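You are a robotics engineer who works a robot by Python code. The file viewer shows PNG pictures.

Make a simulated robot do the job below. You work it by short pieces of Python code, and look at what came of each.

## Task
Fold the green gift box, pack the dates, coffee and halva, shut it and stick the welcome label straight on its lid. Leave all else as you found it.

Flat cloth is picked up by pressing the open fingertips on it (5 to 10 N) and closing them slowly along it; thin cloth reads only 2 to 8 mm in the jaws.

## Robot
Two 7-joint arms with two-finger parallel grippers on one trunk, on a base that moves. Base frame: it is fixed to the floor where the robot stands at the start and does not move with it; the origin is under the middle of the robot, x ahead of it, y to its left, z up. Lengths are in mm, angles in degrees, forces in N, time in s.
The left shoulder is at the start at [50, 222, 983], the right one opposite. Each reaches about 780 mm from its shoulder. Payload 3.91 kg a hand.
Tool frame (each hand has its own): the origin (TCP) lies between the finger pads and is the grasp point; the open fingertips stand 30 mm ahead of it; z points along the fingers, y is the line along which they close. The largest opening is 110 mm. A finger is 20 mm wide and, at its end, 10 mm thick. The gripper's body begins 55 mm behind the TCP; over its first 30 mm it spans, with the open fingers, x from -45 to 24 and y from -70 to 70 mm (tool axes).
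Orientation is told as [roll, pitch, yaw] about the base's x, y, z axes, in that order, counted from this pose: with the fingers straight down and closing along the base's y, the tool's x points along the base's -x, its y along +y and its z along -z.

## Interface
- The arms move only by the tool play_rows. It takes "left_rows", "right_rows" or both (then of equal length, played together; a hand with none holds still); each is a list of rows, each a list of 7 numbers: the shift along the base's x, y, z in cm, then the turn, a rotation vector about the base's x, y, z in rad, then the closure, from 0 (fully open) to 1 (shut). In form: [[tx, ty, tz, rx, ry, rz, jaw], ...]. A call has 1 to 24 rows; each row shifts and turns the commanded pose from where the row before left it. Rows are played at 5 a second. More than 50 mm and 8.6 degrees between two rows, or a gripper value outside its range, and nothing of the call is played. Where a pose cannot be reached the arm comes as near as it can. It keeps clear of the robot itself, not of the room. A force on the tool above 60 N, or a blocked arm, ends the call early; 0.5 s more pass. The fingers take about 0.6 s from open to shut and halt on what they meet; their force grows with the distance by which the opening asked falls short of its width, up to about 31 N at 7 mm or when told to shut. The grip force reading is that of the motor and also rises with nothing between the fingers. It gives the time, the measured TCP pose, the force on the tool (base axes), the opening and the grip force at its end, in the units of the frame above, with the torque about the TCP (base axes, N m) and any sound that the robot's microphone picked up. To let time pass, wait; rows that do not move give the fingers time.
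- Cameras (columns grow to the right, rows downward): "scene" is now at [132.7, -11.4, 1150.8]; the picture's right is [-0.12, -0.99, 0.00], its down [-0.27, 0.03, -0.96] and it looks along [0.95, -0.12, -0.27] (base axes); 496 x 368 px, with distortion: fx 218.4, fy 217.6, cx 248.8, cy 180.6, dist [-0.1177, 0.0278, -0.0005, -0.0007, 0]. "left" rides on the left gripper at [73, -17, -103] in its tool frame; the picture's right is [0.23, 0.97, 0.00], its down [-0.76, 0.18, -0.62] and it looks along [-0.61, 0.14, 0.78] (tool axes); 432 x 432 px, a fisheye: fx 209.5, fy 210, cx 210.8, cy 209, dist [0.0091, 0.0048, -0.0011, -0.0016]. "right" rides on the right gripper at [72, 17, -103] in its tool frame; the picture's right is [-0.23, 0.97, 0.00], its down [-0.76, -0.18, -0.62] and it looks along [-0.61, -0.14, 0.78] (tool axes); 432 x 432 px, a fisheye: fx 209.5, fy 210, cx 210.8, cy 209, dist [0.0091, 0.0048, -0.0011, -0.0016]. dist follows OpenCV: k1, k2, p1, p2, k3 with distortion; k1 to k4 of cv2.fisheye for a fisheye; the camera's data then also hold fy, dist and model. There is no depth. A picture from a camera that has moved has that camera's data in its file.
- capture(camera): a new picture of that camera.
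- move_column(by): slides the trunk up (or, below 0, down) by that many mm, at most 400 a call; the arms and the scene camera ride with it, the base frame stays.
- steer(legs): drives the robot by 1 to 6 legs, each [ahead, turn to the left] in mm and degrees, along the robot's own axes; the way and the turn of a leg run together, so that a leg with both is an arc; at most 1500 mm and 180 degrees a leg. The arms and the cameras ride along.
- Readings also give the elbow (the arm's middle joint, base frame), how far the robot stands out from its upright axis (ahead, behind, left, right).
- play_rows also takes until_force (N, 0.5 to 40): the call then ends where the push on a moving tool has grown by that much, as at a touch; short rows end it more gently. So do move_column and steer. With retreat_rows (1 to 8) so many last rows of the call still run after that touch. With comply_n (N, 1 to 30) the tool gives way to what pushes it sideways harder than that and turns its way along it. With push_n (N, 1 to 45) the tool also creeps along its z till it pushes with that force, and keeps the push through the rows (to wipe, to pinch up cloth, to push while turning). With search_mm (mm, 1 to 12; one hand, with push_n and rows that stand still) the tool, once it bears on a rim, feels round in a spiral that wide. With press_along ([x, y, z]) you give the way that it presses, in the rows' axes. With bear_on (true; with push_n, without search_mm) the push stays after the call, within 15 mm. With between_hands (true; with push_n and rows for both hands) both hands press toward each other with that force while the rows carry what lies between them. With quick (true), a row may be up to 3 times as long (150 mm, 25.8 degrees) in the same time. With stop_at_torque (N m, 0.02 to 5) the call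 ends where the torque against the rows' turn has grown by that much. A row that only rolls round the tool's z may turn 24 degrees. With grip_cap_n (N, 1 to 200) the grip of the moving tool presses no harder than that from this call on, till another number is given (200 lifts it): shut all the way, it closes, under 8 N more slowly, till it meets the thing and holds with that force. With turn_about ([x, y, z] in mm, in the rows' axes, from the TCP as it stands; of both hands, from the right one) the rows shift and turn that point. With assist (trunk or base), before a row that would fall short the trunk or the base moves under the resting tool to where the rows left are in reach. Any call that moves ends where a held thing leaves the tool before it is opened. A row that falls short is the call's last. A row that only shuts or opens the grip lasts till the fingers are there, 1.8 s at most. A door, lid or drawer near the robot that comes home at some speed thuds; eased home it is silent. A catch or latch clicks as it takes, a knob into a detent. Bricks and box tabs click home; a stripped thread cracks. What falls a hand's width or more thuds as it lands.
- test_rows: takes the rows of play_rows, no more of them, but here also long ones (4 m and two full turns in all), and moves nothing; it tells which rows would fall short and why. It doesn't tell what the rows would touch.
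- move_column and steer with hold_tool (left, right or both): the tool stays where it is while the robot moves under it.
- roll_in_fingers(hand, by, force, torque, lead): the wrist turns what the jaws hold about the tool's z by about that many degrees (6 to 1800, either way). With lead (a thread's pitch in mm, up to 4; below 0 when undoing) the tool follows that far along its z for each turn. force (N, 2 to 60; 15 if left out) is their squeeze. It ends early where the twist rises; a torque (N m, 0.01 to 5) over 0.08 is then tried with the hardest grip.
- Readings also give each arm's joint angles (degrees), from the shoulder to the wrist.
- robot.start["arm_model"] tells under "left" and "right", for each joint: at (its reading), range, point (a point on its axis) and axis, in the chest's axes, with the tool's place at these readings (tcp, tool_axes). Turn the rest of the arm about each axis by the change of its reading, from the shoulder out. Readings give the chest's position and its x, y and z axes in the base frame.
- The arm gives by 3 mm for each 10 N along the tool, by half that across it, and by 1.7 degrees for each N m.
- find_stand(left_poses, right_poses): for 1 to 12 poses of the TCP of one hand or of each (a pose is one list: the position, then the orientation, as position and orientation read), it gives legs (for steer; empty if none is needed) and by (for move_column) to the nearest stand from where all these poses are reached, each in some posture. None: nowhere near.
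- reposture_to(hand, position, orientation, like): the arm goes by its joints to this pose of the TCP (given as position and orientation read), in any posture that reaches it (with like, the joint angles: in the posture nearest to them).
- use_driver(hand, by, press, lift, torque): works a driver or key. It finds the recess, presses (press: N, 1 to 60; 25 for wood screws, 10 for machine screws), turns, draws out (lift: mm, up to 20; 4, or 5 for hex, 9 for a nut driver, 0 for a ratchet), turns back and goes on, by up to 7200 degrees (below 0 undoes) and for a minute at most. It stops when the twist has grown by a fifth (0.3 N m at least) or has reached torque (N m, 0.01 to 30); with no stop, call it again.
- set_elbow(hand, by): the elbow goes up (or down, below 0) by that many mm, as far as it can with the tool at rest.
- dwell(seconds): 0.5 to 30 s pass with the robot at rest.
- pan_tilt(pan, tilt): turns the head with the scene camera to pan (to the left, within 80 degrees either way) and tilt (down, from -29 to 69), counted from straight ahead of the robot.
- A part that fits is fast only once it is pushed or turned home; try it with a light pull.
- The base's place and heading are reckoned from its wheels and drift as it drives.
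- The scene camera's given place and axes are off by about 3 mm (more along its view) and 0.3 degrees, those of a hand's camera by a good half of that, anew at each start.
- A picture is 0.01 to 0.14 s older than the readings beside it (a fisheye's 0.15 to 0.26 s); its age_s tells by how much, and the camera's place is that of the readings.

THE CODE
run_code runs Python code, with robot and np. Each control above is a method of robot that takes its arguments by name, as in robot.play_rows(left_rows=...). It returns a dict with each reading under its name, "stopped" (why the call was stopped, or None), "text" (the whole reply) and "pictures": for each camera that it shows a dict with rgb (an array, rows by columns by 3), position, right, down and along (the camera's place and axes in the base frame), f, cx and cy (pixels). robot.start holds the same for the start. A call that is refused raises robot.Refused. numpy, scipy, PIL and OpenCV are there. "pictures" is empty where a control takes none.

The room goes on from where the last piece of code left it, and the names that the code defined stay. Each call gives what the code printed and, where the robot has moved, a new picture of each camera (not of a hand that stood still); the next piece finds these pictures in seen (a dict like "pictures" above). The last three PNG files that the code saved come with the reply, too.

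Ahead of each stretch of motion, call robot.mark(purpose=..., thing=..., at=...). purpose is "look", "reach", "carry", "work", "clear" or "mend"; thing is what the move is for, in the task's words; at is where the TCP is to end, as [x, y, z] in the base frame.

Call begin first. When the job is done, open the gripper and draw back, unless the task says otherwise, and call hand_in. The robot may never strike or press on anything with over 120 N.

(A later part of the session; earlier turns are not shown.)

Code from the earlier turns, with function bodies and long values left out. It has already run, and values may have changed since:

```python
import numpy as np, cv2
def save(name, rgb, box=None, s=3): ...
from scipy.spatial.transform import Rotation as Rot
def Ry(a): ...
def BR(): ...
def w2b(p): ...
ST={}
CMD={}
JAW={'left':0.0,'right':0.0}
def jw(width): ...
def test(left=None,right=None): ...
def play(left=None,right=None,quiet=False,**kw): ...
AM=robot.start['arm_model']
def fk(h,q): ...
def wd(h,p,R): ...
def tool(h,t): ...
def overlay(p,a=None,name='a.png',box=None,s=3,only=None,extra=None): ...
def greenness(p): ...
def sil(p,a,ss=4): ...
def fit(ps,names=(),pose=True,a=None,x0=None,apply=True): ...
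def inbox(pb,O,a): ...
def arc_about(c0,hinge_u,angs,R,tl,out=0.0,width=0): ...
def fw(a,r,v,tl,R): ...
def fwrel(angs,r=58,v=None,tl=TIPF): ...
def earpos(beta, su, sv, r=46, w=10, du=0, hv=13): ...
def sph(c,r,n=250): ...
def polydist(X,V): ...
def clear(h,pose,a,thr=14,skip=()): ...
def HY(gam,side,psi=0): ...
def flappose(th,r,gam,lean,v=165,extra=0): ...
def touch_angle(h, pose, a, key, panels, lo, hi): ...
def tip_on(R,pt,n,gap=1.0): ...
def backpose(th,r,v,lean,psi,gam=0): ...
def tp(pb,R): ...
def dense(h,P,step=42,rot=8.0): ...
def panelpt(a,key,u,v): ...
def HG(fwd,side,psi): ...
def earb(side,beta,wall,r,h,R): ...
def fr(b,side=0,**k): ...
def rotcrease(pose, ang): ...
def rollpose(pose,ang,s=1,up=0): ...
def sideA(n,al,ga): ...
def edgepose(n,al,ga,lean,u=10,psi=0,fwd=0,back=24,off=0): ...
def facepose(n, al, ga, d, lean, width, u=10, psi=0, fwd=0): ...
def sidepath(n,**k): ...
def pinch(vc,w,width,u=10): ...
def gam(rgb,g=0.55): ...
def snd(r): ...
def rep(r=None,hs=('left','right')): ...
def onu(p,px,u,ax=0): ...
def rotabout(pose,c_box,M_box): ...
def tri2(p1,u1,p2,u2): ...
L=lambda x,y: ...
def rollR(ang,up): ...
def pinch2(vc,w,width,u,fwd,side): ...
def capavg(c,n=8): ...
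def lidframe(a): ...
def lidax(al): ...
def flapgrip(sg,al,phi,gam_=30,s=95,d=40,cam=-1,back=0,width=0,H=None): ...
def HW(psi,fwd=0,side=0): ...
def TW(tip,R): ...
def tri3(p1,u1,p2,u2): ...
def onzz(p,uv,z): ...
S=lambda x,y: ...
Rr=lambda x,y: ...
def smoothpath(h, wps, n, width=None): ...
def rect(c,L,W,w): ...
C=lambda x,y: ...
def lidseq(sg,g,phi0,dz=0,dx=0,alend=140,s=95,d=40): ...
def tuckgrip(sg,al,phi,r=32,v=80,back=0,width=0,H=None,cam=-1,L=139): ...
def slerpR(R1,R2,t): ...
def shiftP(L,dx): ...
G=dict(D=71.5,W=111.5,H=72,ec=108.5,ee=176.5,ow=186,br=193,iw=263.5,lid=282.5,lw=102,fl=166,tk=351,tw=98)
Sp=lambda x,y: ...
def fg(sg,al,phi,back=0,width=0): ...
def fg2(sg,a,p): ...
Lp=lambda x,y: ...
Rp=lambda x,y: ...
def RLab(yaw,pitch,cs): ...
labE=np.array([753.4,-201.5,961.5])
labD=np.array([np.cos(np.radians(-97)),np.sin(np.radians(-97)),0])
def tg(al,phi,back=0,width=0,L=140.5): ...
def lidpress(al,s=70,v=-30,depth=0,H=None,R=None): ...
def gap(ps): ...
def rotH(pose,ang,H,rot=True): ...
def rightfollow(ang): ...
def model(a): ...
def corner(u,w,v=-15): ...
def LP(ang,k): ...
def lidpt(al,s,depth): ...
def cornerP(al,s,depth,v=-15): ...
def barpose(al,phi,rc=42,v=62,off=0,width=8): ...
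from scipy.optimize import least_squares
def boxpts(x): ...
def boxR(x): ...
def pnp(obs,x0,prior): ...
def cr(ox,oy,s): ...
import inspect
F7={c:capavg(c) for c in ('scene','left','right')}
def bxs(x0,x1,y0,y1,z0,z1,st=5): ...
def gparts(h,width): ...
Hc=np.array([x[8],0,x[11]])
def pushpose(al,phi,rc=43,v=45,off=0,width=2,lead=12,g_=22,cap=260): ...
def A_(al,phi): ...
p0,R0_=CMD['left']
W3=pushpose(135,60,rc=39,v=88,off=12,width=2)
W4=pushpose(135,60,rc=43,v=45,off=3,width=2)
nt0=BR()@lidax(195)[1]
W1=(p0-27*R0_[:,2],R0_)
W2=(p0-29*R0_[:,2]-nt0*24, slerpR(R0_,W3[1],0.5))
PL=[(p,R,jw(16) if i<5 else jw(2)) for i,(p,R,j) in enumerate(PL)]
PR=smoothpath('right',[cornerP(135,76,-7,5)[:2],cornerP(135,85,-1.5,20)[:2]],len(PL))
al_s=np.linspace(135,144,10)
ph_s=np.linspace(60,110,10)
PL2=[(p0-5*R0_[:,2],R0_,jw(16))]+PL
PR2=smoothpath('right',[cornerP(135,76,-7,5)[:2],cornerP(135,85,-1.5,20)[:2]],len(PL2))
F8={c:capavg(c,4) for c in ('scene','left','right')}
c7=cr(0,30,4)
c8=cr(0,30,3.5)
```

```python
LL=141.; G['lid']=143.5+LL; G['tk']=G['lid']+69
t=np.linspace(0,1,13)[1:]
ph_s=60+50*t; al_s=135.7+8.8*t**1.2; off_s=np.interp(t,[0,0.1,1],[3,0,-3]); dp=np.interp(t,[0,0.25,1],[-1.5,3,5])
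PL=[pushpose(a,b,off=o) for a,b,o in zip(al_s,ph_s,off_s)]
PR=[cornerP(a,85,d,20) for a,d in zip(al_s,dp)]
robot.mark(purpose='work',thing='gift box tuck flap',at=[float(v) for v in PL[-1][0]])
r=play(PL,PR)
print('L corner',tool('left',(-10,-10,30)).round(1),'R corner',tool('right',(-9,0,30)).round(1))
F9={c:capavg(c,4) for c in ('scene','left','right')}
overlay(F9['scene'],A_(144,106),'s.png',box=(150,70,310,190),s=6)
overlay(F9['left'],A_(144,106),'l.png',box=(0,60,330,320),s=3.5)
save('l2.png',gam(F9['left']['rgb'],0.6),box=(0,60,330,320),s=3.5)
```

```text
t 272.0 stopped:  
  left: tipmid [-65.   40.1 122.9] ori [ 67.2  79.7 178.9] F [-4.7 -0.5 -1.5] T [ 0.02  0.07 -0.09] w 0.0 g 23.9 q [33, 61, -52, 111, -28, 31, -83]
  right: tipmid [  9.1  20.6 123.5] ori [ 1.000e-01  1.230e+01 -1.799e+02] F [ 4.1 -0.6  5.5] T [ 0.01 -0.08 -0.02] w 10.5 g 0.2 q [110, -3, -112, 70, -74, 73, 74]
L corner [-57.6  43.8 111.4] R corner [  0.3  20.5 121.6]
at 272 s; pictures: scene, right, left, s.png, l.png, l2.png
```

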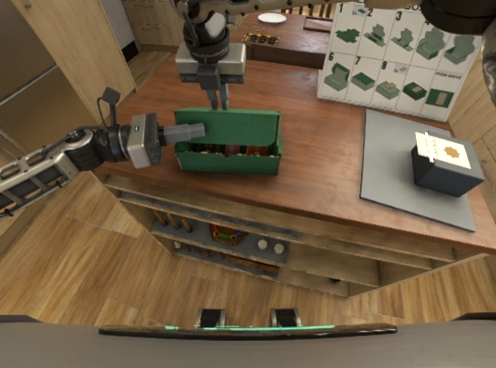

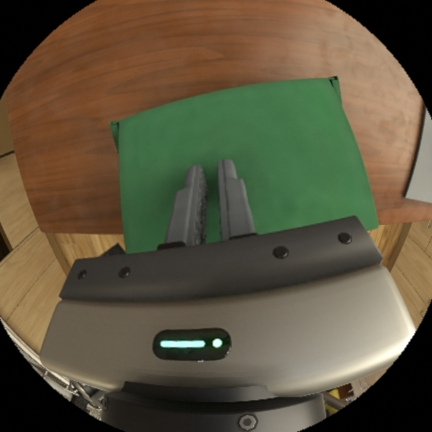

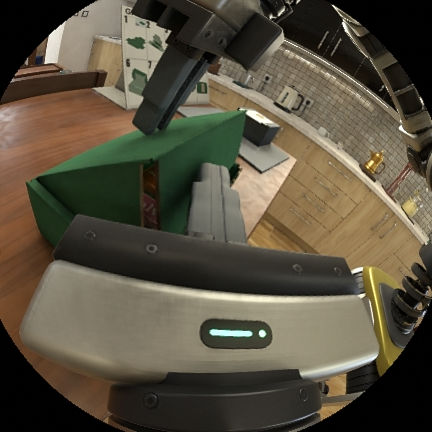

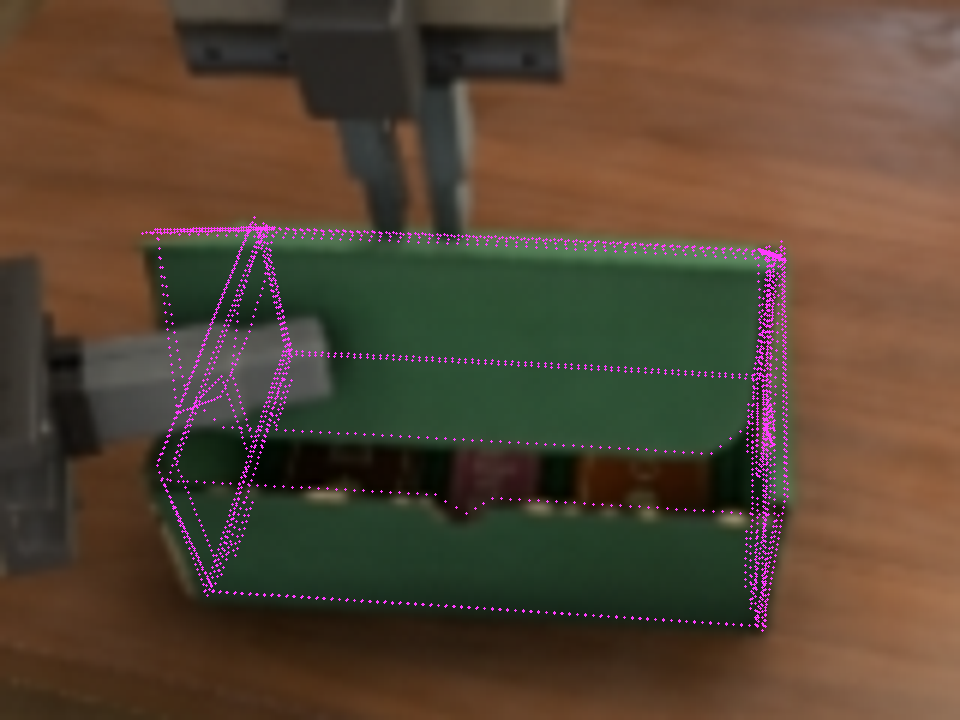

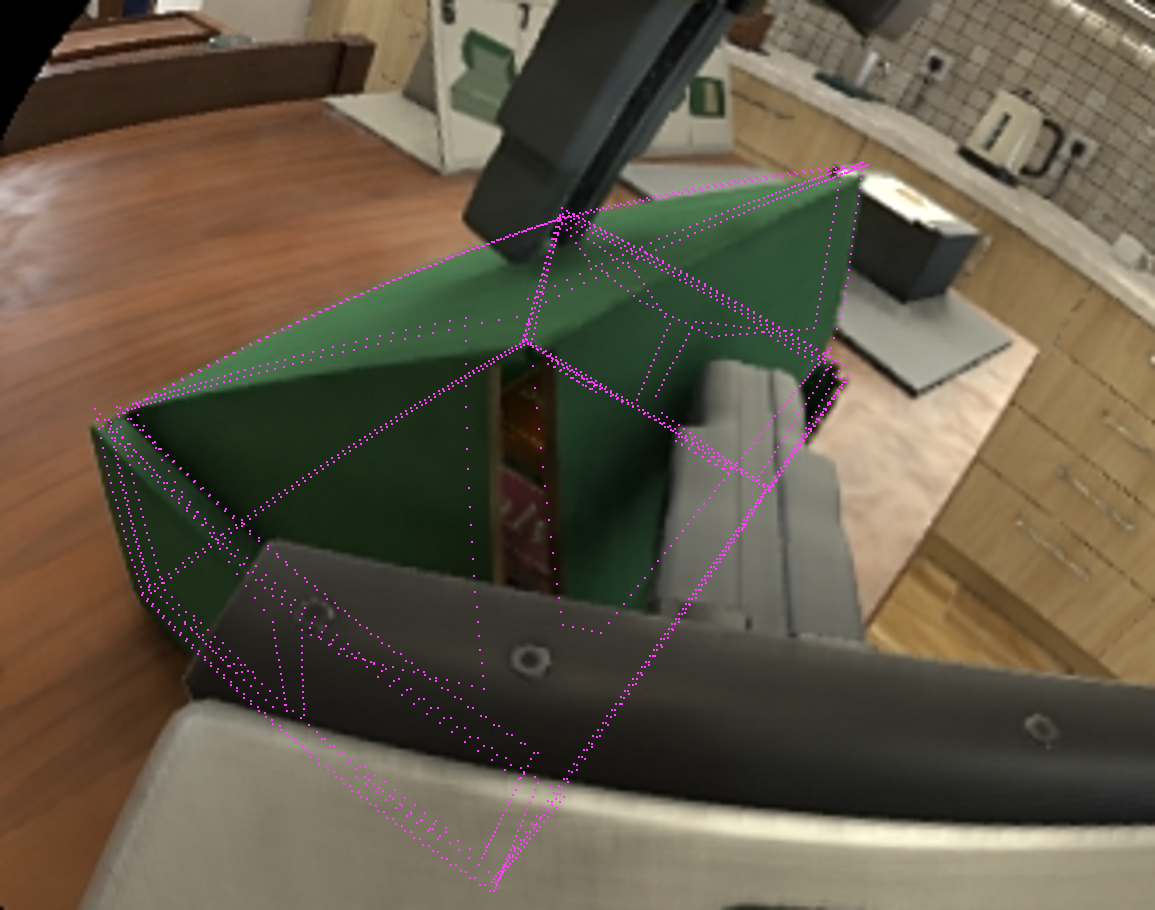

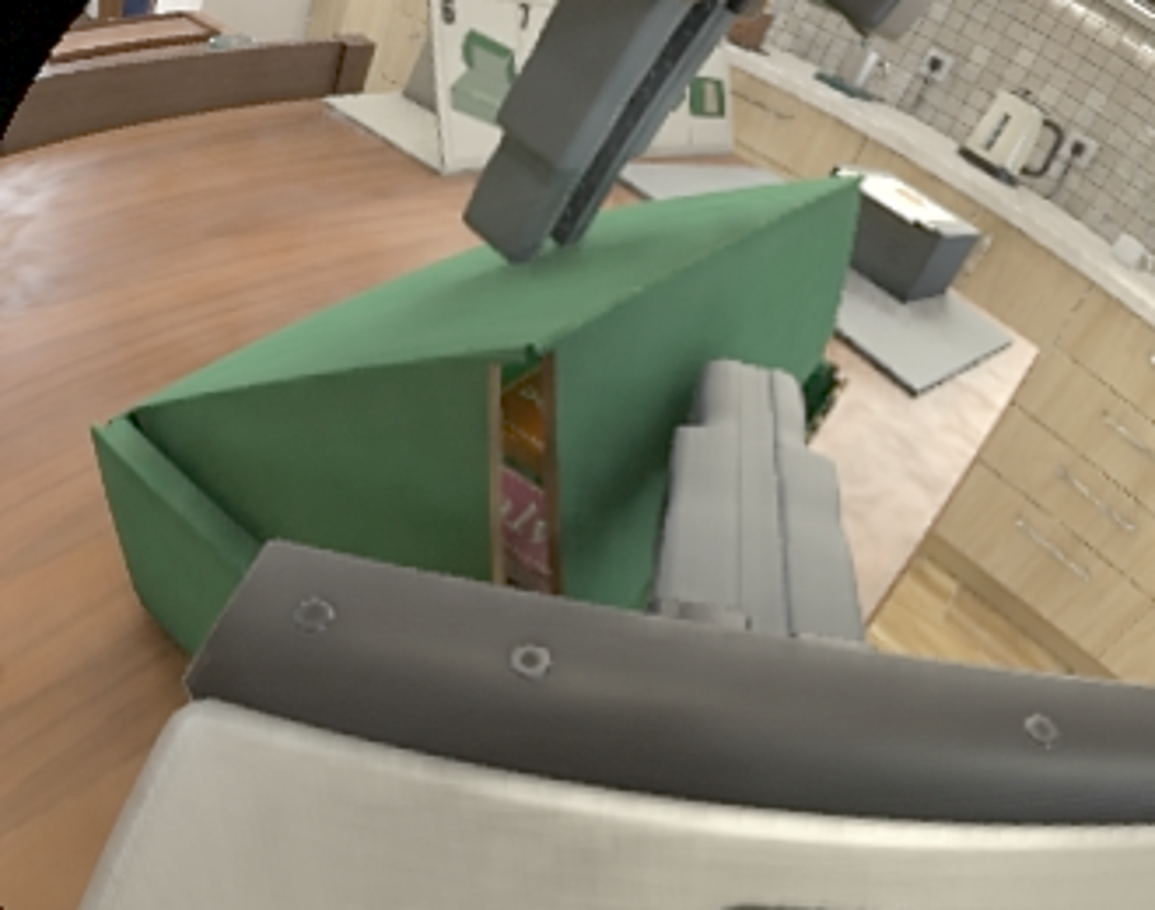

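```python
c9=cr(0,60,3.5)
Cm=onu(F9['left'],c9(537,347),98.7,1); a_=onu(F9['left'],c9(549,354),94.5,1); b_=onu(F9['left'],c9(558,594),94.5,1)
print(Cm.round(1),a_.round(1),b_.round(1),np.degrees(np.arctan2(*(b_-a_)[[2,0]]))%360)
print('al',np.degrees(np.arctan2(*(Cm-Hc)[[2,0]])),np.linalg.norm((Cm-Hc)[[0,2]]))
print('far crease',onu(F9['left'],c9(859,179),-104,1).round(1),'far tuck edge',onu(F9['left'],c9(838,325),-101,1).round(1))
print('far front wall top',onu(F9['left'],c9(845,379),72.6,2).round(1),onu(F9['left'],c9(812,440),72.6,2).round(1))
print('front wall top F8',[onu(F8['left'],cr(0,100,6)(*q),72.6,2).round(1) for q in ((527,692),(680,580),(840,455))])
save('l.png',gam(F9['left']['rgb'],0.6),box=(200,130,270,210),s=12)
```

```text
[-47.   98.7 148.3] [-46.8  94.5 145.3] [-59.7  94.5 104.4] 252.45304587984123
al 147.0661335892714 139.17890556229756
far crease [ -44.1 -104.   146. ] far tuck edge [ -63.8 -101.    91.3]
far front wall top [ -76.9 -101.    72.6] [-79.4 -45.3  72.6]
front wall top F8 [array([-78.5,  84.1,  72.6]), array([-78.7,  49. ,  72.6]), array([-76.3,   3.2,  72.6])]
at 272 s; pictures: l.png
```

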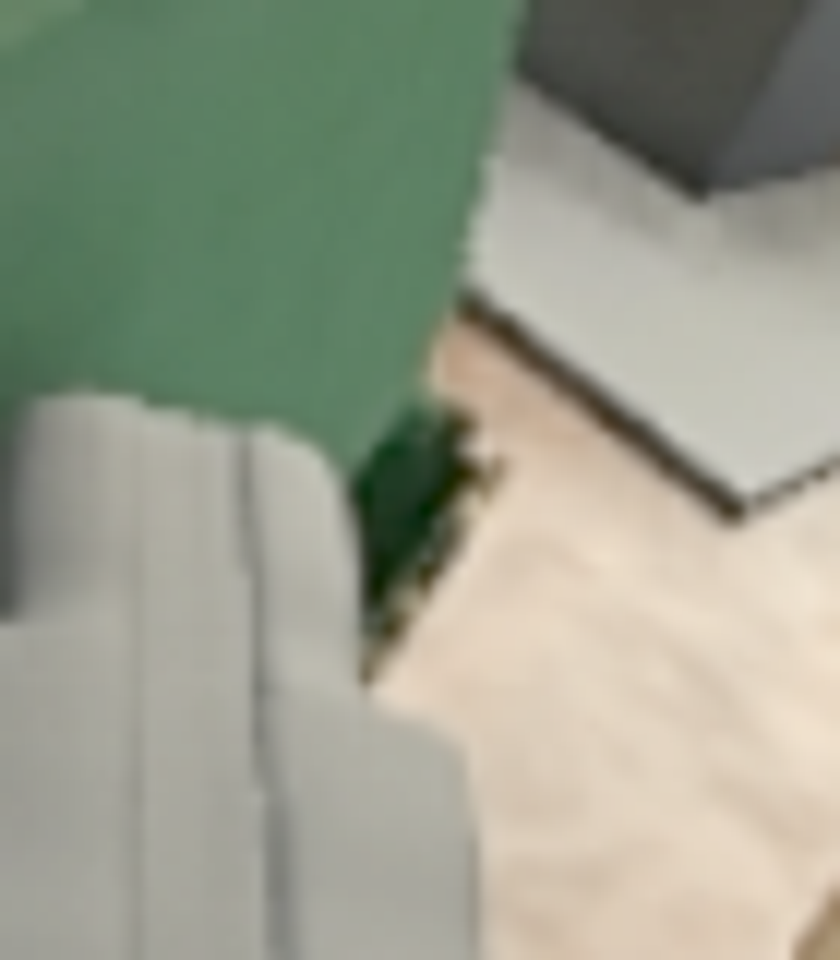

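```python
t=np.linspace(0,1,7)[1:]
al_s=144.5+12*t; ph_s=np.interp(t,[0,0.5,1],[110,111,109])
PL=[pushpose(a,b,off=-3) for a,b in zip(al_s,ph_s)]
PR=[cornerP(a,85,5,20) for a in al_s]
print(clear('left',PL[-1],A_(158.5,105),12))
robot.mark(purpose='work',thing='gift box lid',at=[float(v) for v in PR[-1][0]])
r=play(PL,PR)
print('L corner',tool('left',(-10,-10,30)).round(1),'R corner',tool('right',(-9,0,30)).round(1))
F10={c:capavg(c,4) for c in ('scene','left','right')}
save('s.png',gam(F10['scene']['rgb'],0.6),box=(150,70,310,190),s=6)
save('l2.png',gam(F10['left']['rgb'],0.6),box=(0,60,330,320),s=3.5)
```

```text
f+/tuck 6, f-/tuck 0
t 273.5 stopped:  
  left: tipmid [-72.   40.4  96.9] ori [ 67.1  79.8 178.8] F [-5.7  0.6 -1.8] T [ 0.06  0.   -0.14] w 0.0 g 24.0 q [28, 59, -51, 109, -28, 32, -88]
  right: tipmid [  1.2  20.4 108.5] ori [   0.4   12.4 -179.9] F [ 3.6 -1.4  5.6] T [-0.04 -0.1  -0.04] w 10.2 g 0.1 q [110, -3, -113, 73, -76, 72, 76]
L corner [-64.6  44.1  85.5] R corner [ -7.6  20.4 106.6]
at 274 s; pictures: scene, right, left, s.png, l2.png
```

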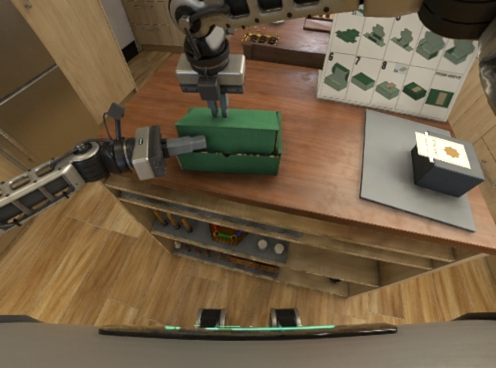

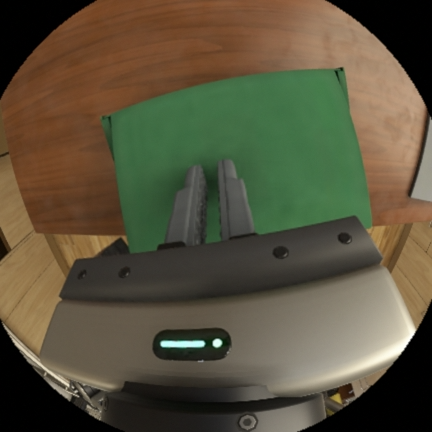

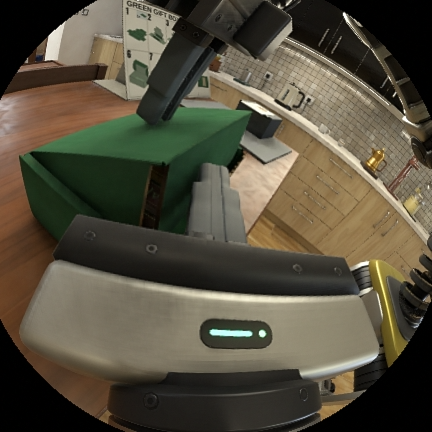

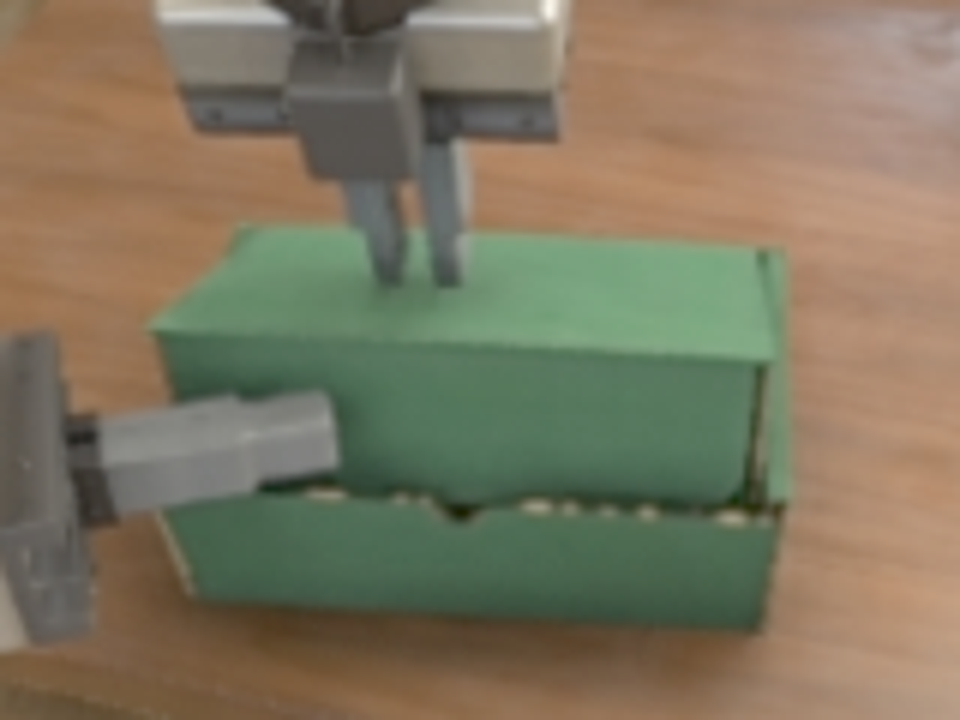

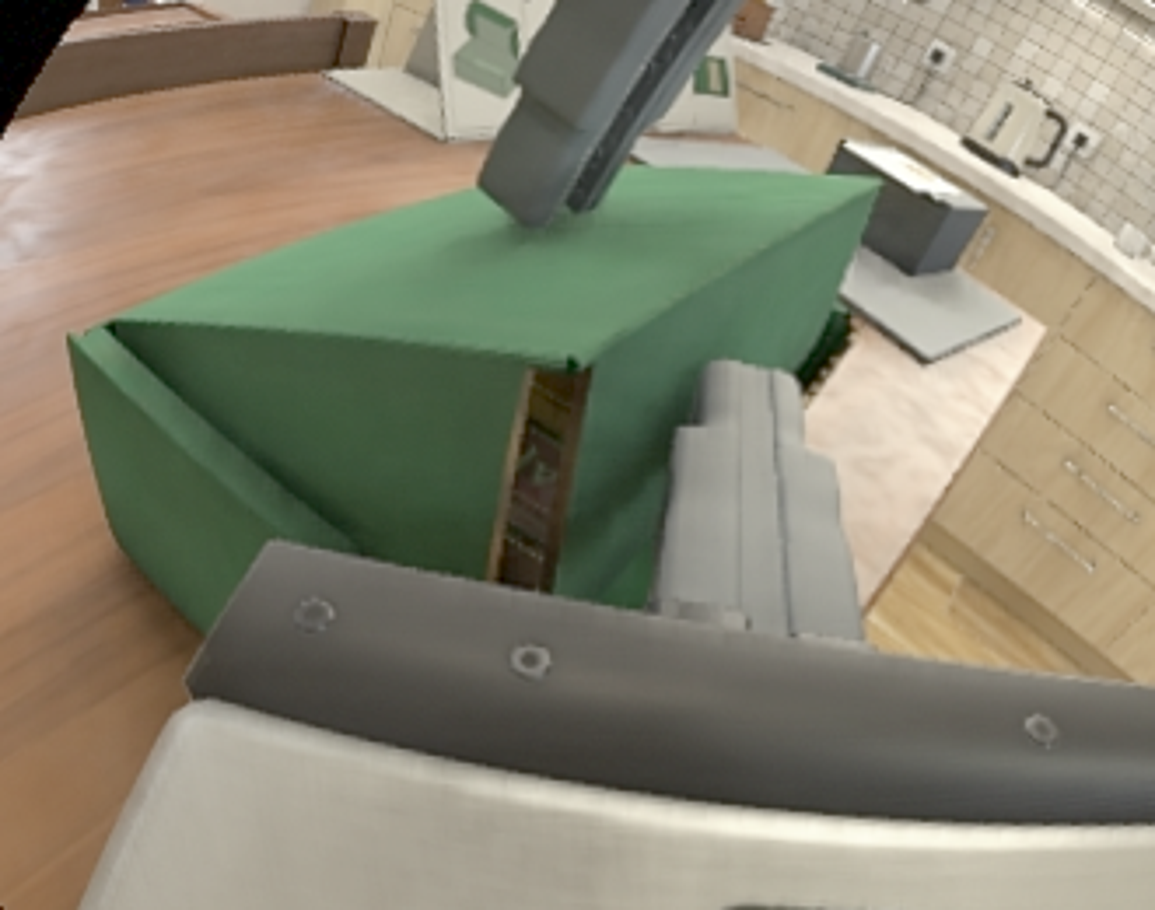

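```python
Cm=onu(F10['left'],c9(578,360),98.7,1); print(Cm.round(1),np.degrees(np.arctan2(*(Cm-Hc)[[2,0]])))
pL,RL_=CMD['left']
PL=smoothpath('left',[(pL+BR()@[-14,3,1],RL_),(pL+BR()@[-32,25,12],RL_),(pL+BR()@[-42,85,45],RL_)],12)
al_s=np.interp(np.arange(1,13),[0,2,11,12],[156.5,159,179,180]); 
PR=[cornerP(a,85,5,20) for a in al_s]
test(PL,PR)
robot.mark(purpose='work',thing='gift box lid',at=[float(v) for v in PR[-1][0]])
r=play(PL,PR)
print('R corner',tool('right',(-9,0,30)).round(1))
F11={c:capavg(c,4) for c in ('scene','left','right')}
save('s.png',gam(F11['scene']['rgb'],0.6),box=(150,70,310,190),s=6)
save('l2.png',gam(F11['left']['rgb'],0.6),box=(0,60,330,320),s=3.5)
```

```text
[-59.9  98.7 123.8] 158.4808762708258
every row is in reach
t 276.4 stopped:  
  left: tipmid [-111.9  125.5  141.9] ori [ 67.8  79.7 179.9] F [ 0.1 -0.8  0.5] T [ 0.03  0.01 -0.01] w 0.0 g 24.0 q [13, 78, -34, 114, -10, 42, -96]
  right: tipmid [-5.2 19.9 72.3] ori [   0.3   11.8 -179.7] F [ 0.4 -1.6  3.5] T [-0.03  0.01 -0.03] w 10.2 g 0.2 q [107, -3, -115, 75, -78, 68, 79]
R corner [-14.1  19.9  70.5]
at 276 s; pictures: scene, right, left, s.png, l2.png
```

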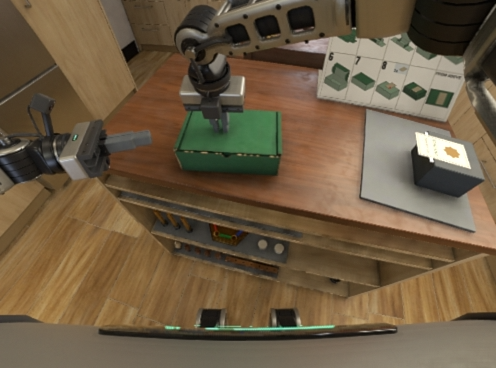

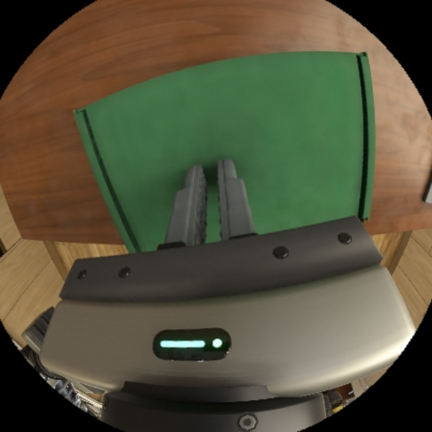

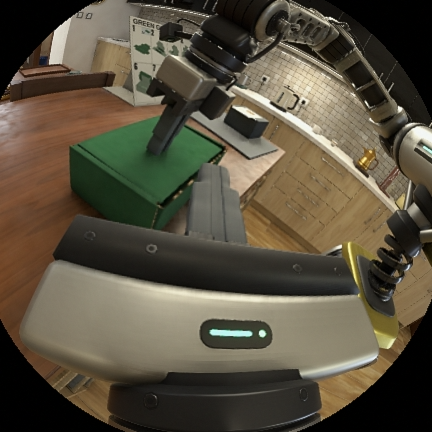

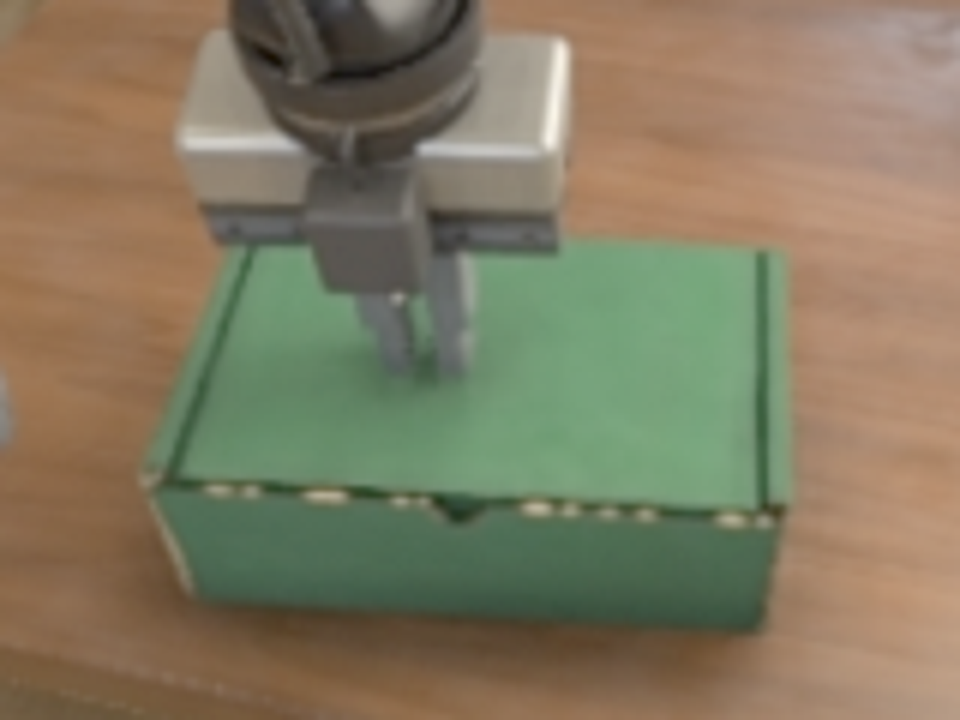

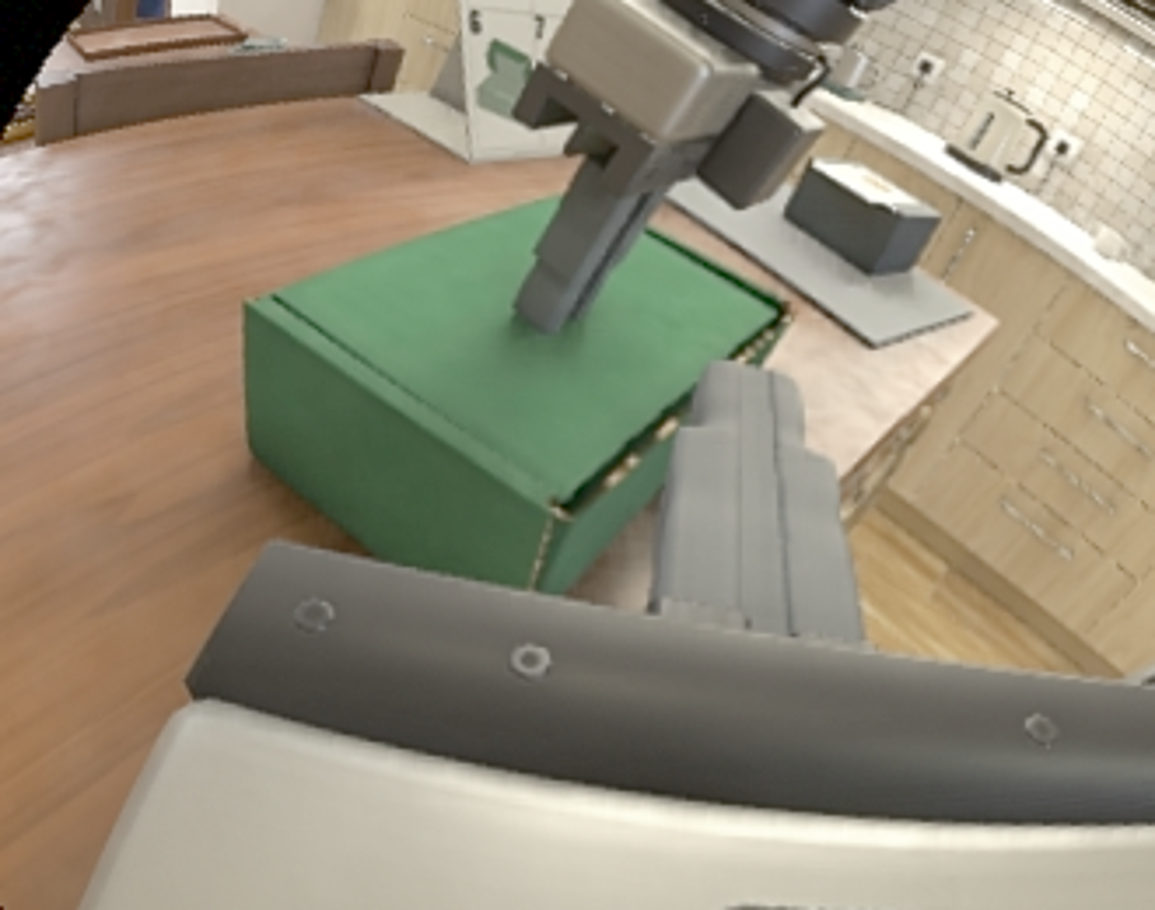

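```python
p,R=CMD['right']
PR=[(p-[0,0,d],R,JAW['right']) for d in (1.5,3,4.5,4.5,4.5)]
robot.mark(purpose='work',thing='gift box lid',at=[float(v) for v in PR[-1][0]])
r=play(None,PR)
print('R corner',tool('right',(-9,0,30)).round(1))
F12={c:capavg(c,6) for c in ('scene','left','right')}
save('s.png',gam(F12['scene']['rgb'],0.8),box=(390,110,496,215),s=9)
save('l2.png',gam(F12['left']['rgb'],0.6),box=(60,100,240,240),s=6)
save('r.png',gam(F12['right']['rgb'],0.7),box=(50,30,400,280),s=3.2)
```

```text
t 277.5 stopped:  {'left_mean force': [0.44, -0.21, -0.27], 'right_mean force': [-0.48, -2.18, 12.77]}
  left: tipmid [-112.6  125.5  143.2] ori [ 67.8  79.8 179.9] F [-0.   1.1 -0.2] T [ 0.02 -0.03  0.  ] w 0.0 g 23.2 q [13, 78, -34, 114, -10, 42, -96]
  right: tipmid [-5.3 19.9 72.2] ori [   0.2   12.  -179.7] F [-0.9 -2.4 13.5] T [-0.06  0.06  0.05] w 10.2 g 0.1 q [107, -3, -115, 75, -78, 68, 79]
R corner [-14.1  19.9  70.3]
at 278 s; pictures: scene, s.png, l2.png, r.png
```

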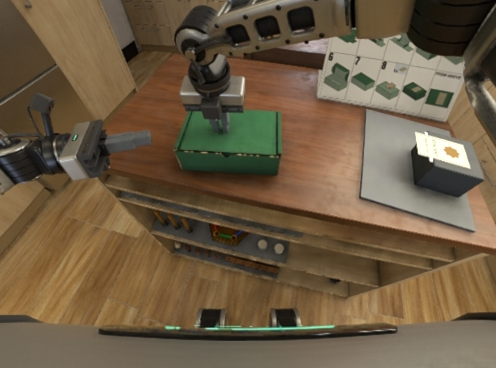

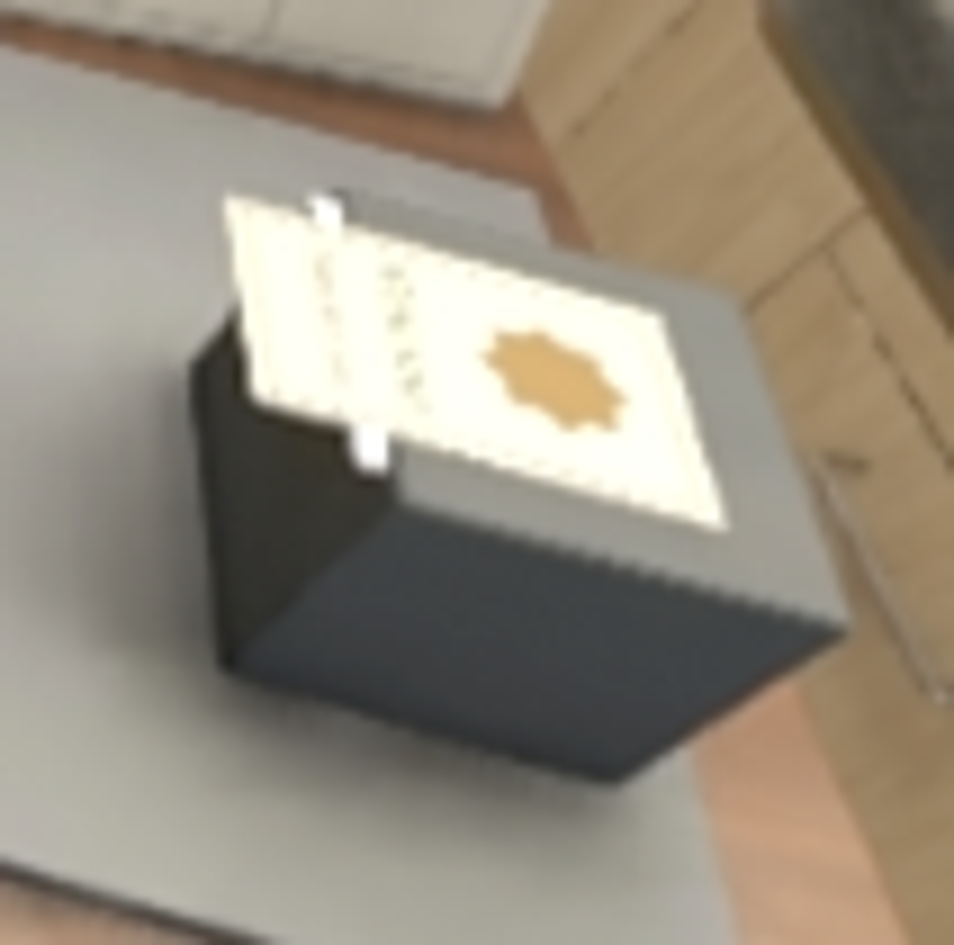

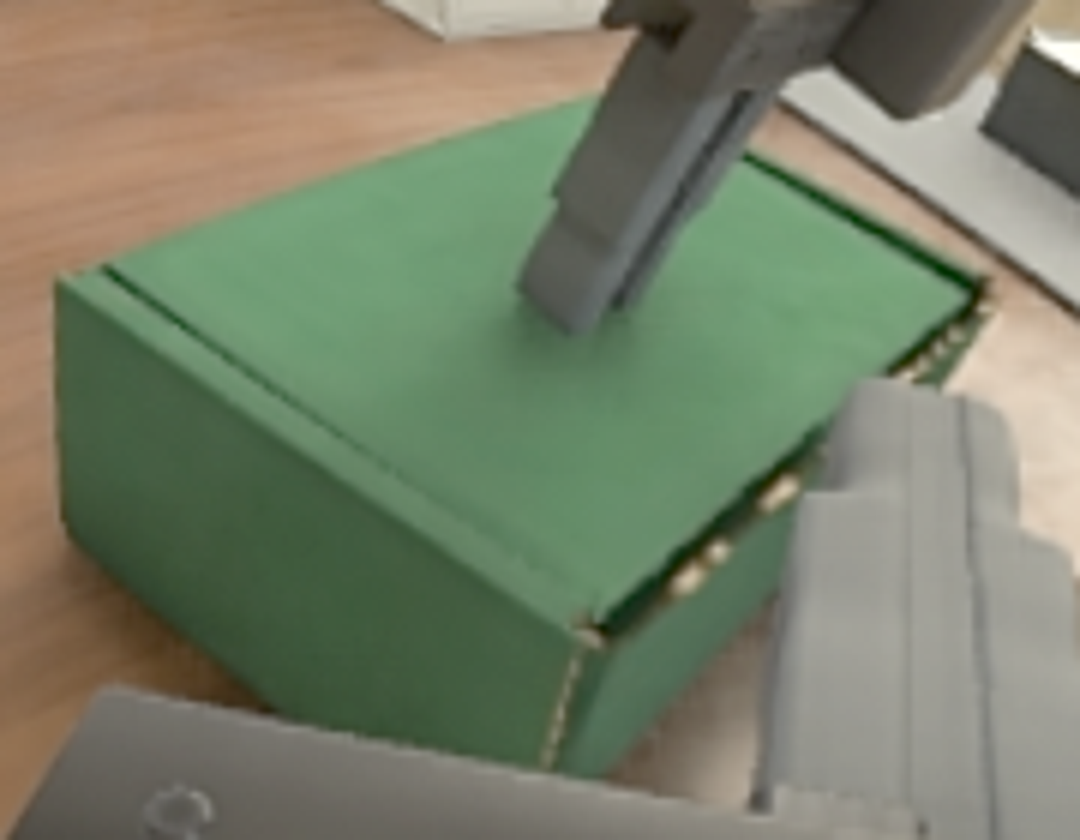

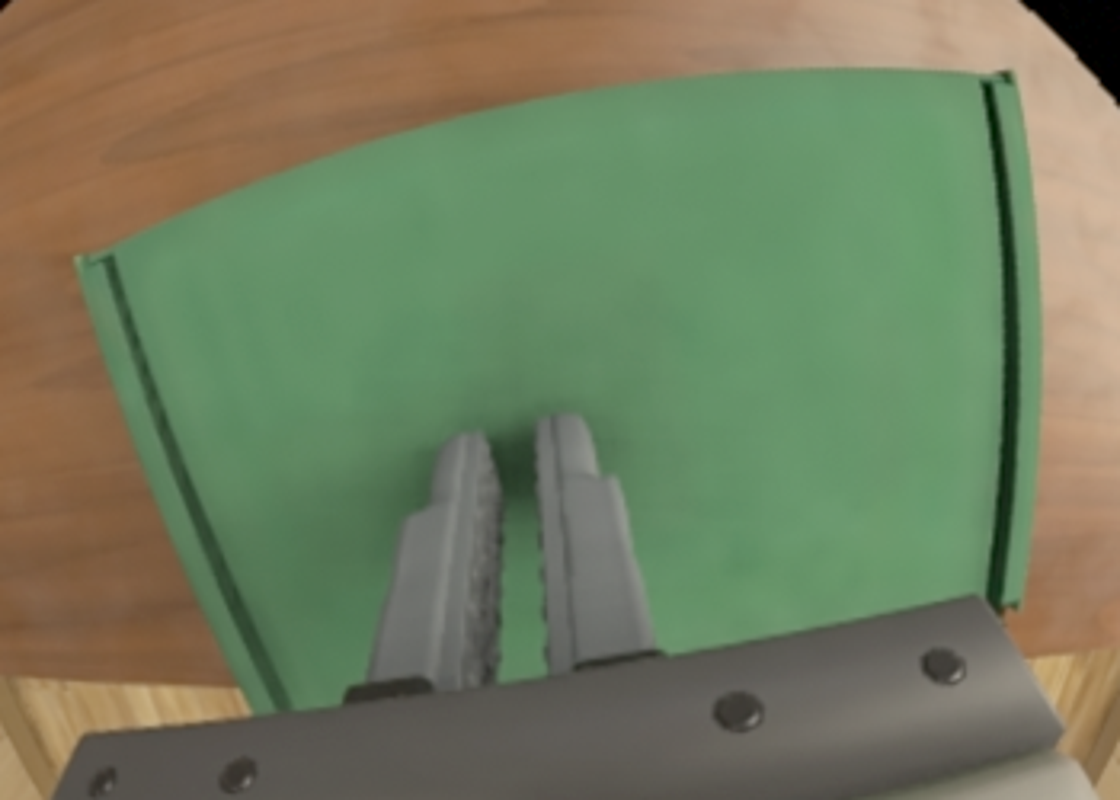

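```python
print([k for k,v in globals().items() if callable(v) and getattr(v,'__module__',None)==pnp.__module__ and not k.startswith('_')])
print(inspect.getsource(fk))
print(labE,labD)
def RS(psi,p,k): return RLab(psi,p,1)@Ry(k)
print(RS(-97,0,27).round(2))
for k in (20,27,35):
    for pit in (0,8):
        R=RS(-97,pit,k); tip=labE+labD*16
        p0,R0_=CMD['right']
        wps=[(p0+[0,0,40],R0_),(TW([735,-40,1050],slerpR(R0_,R,0.5)),slerpR(R0_,R,0.5)),(TW(tip-35*R[:,2]+[0,0,15],R),R),(TW(tip,R),R)]
        P=smoothpath('right',wps,20)
        print(k,pit,len(P),round(wd('right',P[-1][0],R)),end=' '); test(None,P)
```

```text
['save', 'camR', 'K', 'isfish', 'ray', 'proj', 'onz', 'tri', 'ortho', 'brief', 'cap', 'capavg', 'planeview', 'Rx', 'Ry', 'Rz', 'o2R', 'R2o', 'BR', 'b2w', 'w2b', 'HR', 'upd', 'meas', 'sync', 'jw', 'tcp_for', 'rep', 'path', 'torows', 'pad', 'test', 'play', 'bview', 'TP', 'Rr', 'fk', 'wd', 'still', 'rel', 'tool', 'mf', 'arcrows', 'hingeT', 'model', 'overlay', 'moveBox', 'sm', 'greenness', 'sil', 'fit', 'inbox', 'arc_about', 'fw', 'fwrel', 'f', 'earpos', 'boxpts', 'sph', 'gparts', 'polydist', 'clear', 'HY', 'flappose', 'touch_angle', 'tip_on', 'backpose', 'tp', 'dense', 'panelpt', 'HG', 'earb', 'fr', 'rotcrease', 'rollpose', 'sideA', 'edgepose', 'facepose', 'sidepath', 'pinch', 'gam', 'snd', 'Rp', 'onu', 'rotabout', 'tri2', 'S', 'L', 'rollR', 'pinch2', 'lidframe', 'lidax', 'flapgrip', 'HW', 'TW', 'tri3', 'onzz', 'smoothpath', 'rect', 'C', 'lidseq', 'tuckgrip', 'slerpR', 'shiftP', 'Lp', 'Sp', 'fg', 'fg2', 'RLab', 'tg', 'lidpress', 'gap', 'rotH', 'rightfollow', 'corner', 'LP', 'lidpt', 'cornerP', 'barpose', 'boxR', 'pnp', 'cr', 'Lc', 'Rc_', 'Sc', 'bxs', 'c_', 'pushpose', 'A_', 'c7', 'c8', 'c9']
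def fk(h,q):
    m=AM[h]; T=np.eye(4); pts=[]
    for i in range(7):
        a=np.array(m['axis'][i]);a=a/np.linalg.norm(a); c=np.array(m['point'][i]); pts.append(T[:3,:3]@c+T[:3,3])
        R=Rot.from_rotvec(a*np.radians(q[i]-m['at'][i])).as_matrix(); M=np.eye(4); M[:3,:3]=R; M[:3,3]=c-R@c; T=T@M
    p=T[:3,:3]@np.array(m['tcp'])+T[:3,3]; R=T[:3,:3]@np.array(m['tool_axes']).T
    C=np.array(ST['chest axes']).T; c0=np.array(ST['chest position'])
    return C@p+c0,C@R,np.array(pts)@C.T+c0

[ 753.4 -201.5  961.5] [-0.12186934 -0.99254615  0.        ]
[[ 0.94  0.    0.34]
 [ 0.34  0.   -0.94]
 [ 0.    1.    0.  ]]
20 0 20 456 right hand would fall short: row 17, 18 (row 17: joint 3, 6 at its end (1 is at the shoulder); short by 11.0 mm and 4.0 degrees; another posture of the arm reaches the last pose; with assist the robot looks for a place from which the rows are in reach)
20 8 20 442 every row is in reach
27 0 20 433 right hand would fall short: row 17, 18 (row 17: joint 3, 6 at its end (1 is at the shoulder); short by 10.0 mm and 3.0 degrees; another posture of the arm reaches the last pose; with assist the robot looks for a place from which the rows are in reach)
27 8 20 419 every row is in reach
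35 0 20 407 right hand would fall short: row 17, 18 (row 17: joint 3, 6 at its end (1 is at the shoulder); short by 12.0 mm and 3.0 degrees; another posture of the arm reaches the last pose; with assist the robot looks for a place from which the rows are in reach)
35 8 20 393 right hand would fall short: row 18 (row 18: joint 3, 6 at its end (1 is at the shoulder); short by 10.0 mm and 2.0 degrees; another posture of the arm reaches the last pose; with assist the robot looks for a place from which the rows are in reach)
at 278 s; pictures: scene
```

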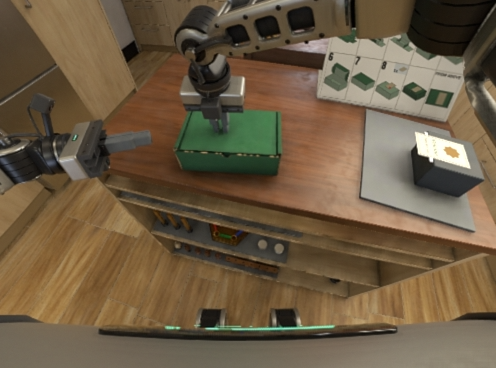

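```python
print([[round(v) for v in r_] for r_ in AM['right']['range']])
def ikq(h,p,R,q0,fix=None,dz=0,w=0.002):
    q0=np.array(q0,float); rg=np.array(AM[h]['range'],float)
    def res(q):
        pp,RR,pts=fk(h,q); out=[*(pp+[0,0,dz]-p),*(Rot.from_matrix(RR@R.T).as_rotvec()*300),*((q-q0)*w)]
        if fix is not None: out.append((q[fix[0]]-fix[1])*2)
        return out
    s=least_squares(res,q0); return s.x,np.linalg.norm(s.fun[:6])
qR=np.array(ST['right_joint angles'],float)
def follow(h,P,q0,dz=0):
    q=np.array(q0,float); out=[]
    for p,R,*_ in P: q,e=ikq(h,p,R,q,dz=dz); out.append(q)
    return out
for k,pit in ((0,8),(20,8),(27,0),(27,8)):
    R=RS(-97,pit,k); tip=labE+labD*16; p0,R0_=CMD['right']
    wps=[(p0+[0,0,40],R0_),(TW([735,-40,1050],slerpR(R0_,R,0.5)),slerpR(R0_,R,0.5)),(TW(tip-35*R[:,2]+[0,0,15],R),R),(TW(tip,R),R)]
    P=smoothpath('right',wps,20)
    for dz in (0,-100):
        q=follow('right',P[::3]+[P[-1]],qR,dz)[-1]
        print('k',k,'pit',pit,'dz',dz)
        for q3 in (-110,-130,-145):
            qq,e=ikq('right',P[-1][0],R,q,fix=(2,q3),dz=dz); print('   ',qq.round(0),round(e,1),(fk('right',qq)[2][3]+[0,0,dz]).round(0))
```

```text
[[-66, 170], [-23, 147], [-147, 147], [2, 144], [-164, 164], [-115, 115], [-172, 172]]
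k 0 pit 8 dz 0
    [  79.   28. -110.   68. -132.  135.   53.] 0.0 [ 613. -199. 1123.]
    [  89.   23. -130.   68. -112.  126.   60.] 0.0 [ 623. -174. 1163.]
    [  95.   17. -145.   68.  -97.  118.   63.] 0.0 [ 625. -146. 1190.]
k 0 pit 8 dz -100
    [  91.   33. -110.   78. -130.  143.   47.] 0.0 [ 614. -221. 1082.]
    [ 103.   27. -130.   78. -110.  133.   55.] 0.0 [ 616. -197. 1129.]
    [ 110.   20. -145.   78.  -96.  124.   58.] 0.0 [ 613. -166. 1162.]
k 20 pit 8 dz 0
    [  78.   37. -110.   90. -147.  134.   52.] 0.0 [ 601. -241. 1123.]
    [  91.   30. -130.   90. -127.  125.   64.] 0.0 [ 616. -211. 1173.]
    [  99.   22. -145.   90. -113.  115.   71.] 0.0 [ 622. -174. 1210.]
k 20 pit 8 dz -100
    [  92.   41. -110.  100. -144.  140.   44.] 0.0 [ 600. -259. 1083.]
    [ 106.   34. -130.  100. -123.  130.   57.] 0.0 [ 605. -232. 1140.]
    [ 115.   25. -145.  100. -110.  119.   64.] 0.0 [ 602. -194. 1184.]
k 27 pit 0 dz 0
    [  73.   38. -110.   93. -162.  136.   44.] 0.0 [ 594. -247. 1105.]
    [  87.   31. -130.   93. -139.  130.   59.] 0.0 [ 614. -217. 1154.]
    [  95.   23. -145.   93. -123.  121.   69.] 0.0 [ 623. -178. 1191.]
k 27 pit 0 dz -100
    [  87.   43. -110.  104. -159.  142.   34.] 0.0 [ 596. -268. 1065.]
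    [ 102.   36. -130.  104. -136.  134.   52.] 0.0 [ 605. -240. 1122.]
    [ 112.   27. -145.  104. -120.  124.   62.] 0.0 [ 606. -201. 1167.]
k 27 pit 8 dz 0
    [  77.   40. -110.   97. -154.  133.   50.] 0.0 [ 595. -256. 1121.]
    [  91.   33. -130.   97. -134.  125.   64.] 0.0 [ 612. -226. 1173.]
    [ 100.   25. -145.   97. -120.  116.   72.] 0.0 [ 620. -187. 1212.]
k 27 pit 8 dz -100
    [  91.   44. -110.  106. -150.  138.   42.] 0.0 [ 594. -273. 1081.]
    [ 106.   37. -130.  106. -130.  129.   56.] 0.0 [ 600. -246. 1140.]
    [ 116.   28. -145.  106. -116.  119.   64.] 0.0 [ 598. -208. 1186.]
at 278 s; pictures: none, as the robot has not moved
```

```python
for k,pit in ((0,15),(20,15),(20,22),(45,0),(45,10),(60,0),(60,10),(75,0),(90,0)):
    R=RS(-97,pit,k); tip=labE+labD*12; p0,R0_=CMD['right']
    wps=[(p0+[0,0,40],R0_),(TW([735,-40,1050],slerpR(R0_,R,0.5)),slerpR(R0_,R,0.5)),(TW(tip-35*R[:,2]+[0,0,15],R),R),(TW(tip,R),R)]
    P=smoothpath('right',wps,20)
    q=follow('right',P[::3]+[P[-1]],qR,0)[-1]
    print('k',k,'pit',pit,'wd',round(wd('right',P[-1][0],R)))
    for q3 in (-60,-90,-110,-130,-145):
        qq,e=ikq('right',P[-1][0],R,q,fix=(2,q3)); print('   ',qq.round(0),round(e,1),(fk('right',qq)[2][3]).round(0))
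```

```text
k 0 pit 15 wd 499
    [  54.   28.  -60.   71. -187.  143.   21.] 0.0 [ 575. -208. 1031.]
    [  71.   32.  -90.   71. -147.  139.   45.] 0.0 [ 602. -218. 1095.]
    [  82.   30. -110.   71. -126.  132.   56.] 0.0 [ 614. -207. 1139.]
    [  92.   25. -130.   71. -107.  122.   62.] 0.0 [ 622. -183. 1181.]
    [  99.   18. -145.   71.  -94.  113.   64.] 0.0 [ 624. -153. 1210.]
k 20 pit 15 wd 431
    [  46.   35.  -60.   93. -196.  136.   17.] 0.0 [ 547. -250. 1014.]
    [  67.   40.  -90.   93. -161.  136.   42.] 0.0 [ 584. -259. 1088.]
    [  81.   38. -110.   93. -141.  130.   56.] 0.0 [ 602. -247. 1138.]
    [  95.   32. -130.   93. -123.  121.   67.] 0.0 [ 615. -218. 1190.]
    [ 103.   23. -145.   93. -110.  110.   73.] 0.0 [ 619. -181. 1229.]
k 20 pit 22 wd 419
    [  48.   38.  -60.   97. -186.  136.   23.] 0.0 [ 551. -260. 1027.]
    [  70.   42.  -90.   97. -154.  133.   48.] 0.0 [ 583. -270. 1102.]
    [  84.   41. -110.   97. -136.  126.   60.] 0.0 [ 599. -259. 1153.]
    [  98.   34. -130.   97. -120.  116.   69.] 0.0 [ 610. -231. 1206.]
    [ 107.   26. -145.   97. -108.  105.   74.] 0.0 [ 613. -194. 1247.]
k 45 pit 0 wd 377
    [  31.   44.  -60.  108. -220.  119.    4.] 0.0 [ 493. -299.  992.]
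    [  54.   48.  -90.  108. -198.  128.   22.] 0.0 [ 544. -302. 1057.]
    [  70.   46. -110.  108. -181.  130.   36.] 0.0 [ 572. -289. 1100.]
    [  85.   40. -130.  108. -162.  128.   53.] 0.0 [ 598. -259. 1148.]
    [  95.   31. -145.  108. -145.  122.   66.] 0.0 [ 615. -219. 1188.]
k 45 pit 10 wd 361
    [  33.   46.  -60.  112. -211.  120.   12.] 0.0 [ 500. -306. 1004.]
    [  57.   50.  -90.  112. -189.  126.   31.] 0.0 [ 546. -310. 1072.]
    [  74.   48. -110.  112. -173.  126.   45.] 0.0 [ 572. -297. 1116.]
    [  89.   42. -130.  112. -156.  123.   60.] 0.0 [ 595. -269. 1166.]
    [  99.   33. -145.  112. -142.  117.   73.] 0.0 [ 610. -229. 1208.]
k 60 pit 0 wd 338
    [  24.   54.  -60.  117. -221.  107.    8.] 0.0 [ 466. -343. 1013.]
    [  49.   58.  -90.  117. -207.  115.   21.] 0.0 [ 513. -342. 1067.]
    [  66.   56. -110.  117. -197.  119.   31.] 0.0 [ 541. -331. 1102.]
    [  82.   50. -130.  117. -184.  121.   44.] 0.0 [ 571. -307. 1141.]
    [  93.   42. -145.  117. -171.  121.   57.] 0.0 [ 594. -272. 1177.]
k 60 pit 10 wd 325
    [  26.   55.  -60.  120. -214.  107.   16.] 0.0 [ 470. -348. 1023.]
    [  52.   59.  -90.  120. -201.  114.   30.] 0.0 [ 514. -347. 1077.]
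    [  69.   58. -110.  120. -192.  116.   40.] 0.0 [ 540. -337. 1112.]
    [  85.   52. -130.  120. -180.  118.   52.] 0.0 [ 567. -314. 1153.]
    [  96.   44. -145.  120. -168.  116.   65.] 0.0 [ 590. -281. 1190.]
k 75 pit 0 wd 312
    [  18.   65.  -60.  123. -222.   92.   16.] 0.0 [ 441. -383. 1052.]
    [  44.   68.  -90.  123. -216.   99.   24.] 0.0 [ 478. -380. 1090.]
    [  62.   67. -110.  123. -211.  103.   30.] 0.0 [ 501. -372. 1113.]
    [  79.   63. -130.  123. -205.  107.   38.] 0.0 [ 528. -357. 1140.]
    [  90.   56. -145.  123. -198.  110.   47.] 0.0 [ 553. -334. 1167.]
k 90 pit 0 wd 306
    [  13.   77.  -60.  125. -228.   76.   28.] 0.0 [ 422. -411. 1104.]
    [  41.   79.  -90.  125. -226.   80.   32.] 0.0 [ 443. -408. 1123.]
    [  59.   78. -110.  125. -225.   83.   35.] 0.0 [ 457. -404. 1135.]
    [  77.   76. -130.  125. -223.   86.   38.] 0.0 [ 474. -397. 1150.]
    [  89.   72. -145.  125. -220.   90.   42.] 0.0 [ 493. -387. 1165.]
at 278 s; pictures: none, as the robot has not moved
```

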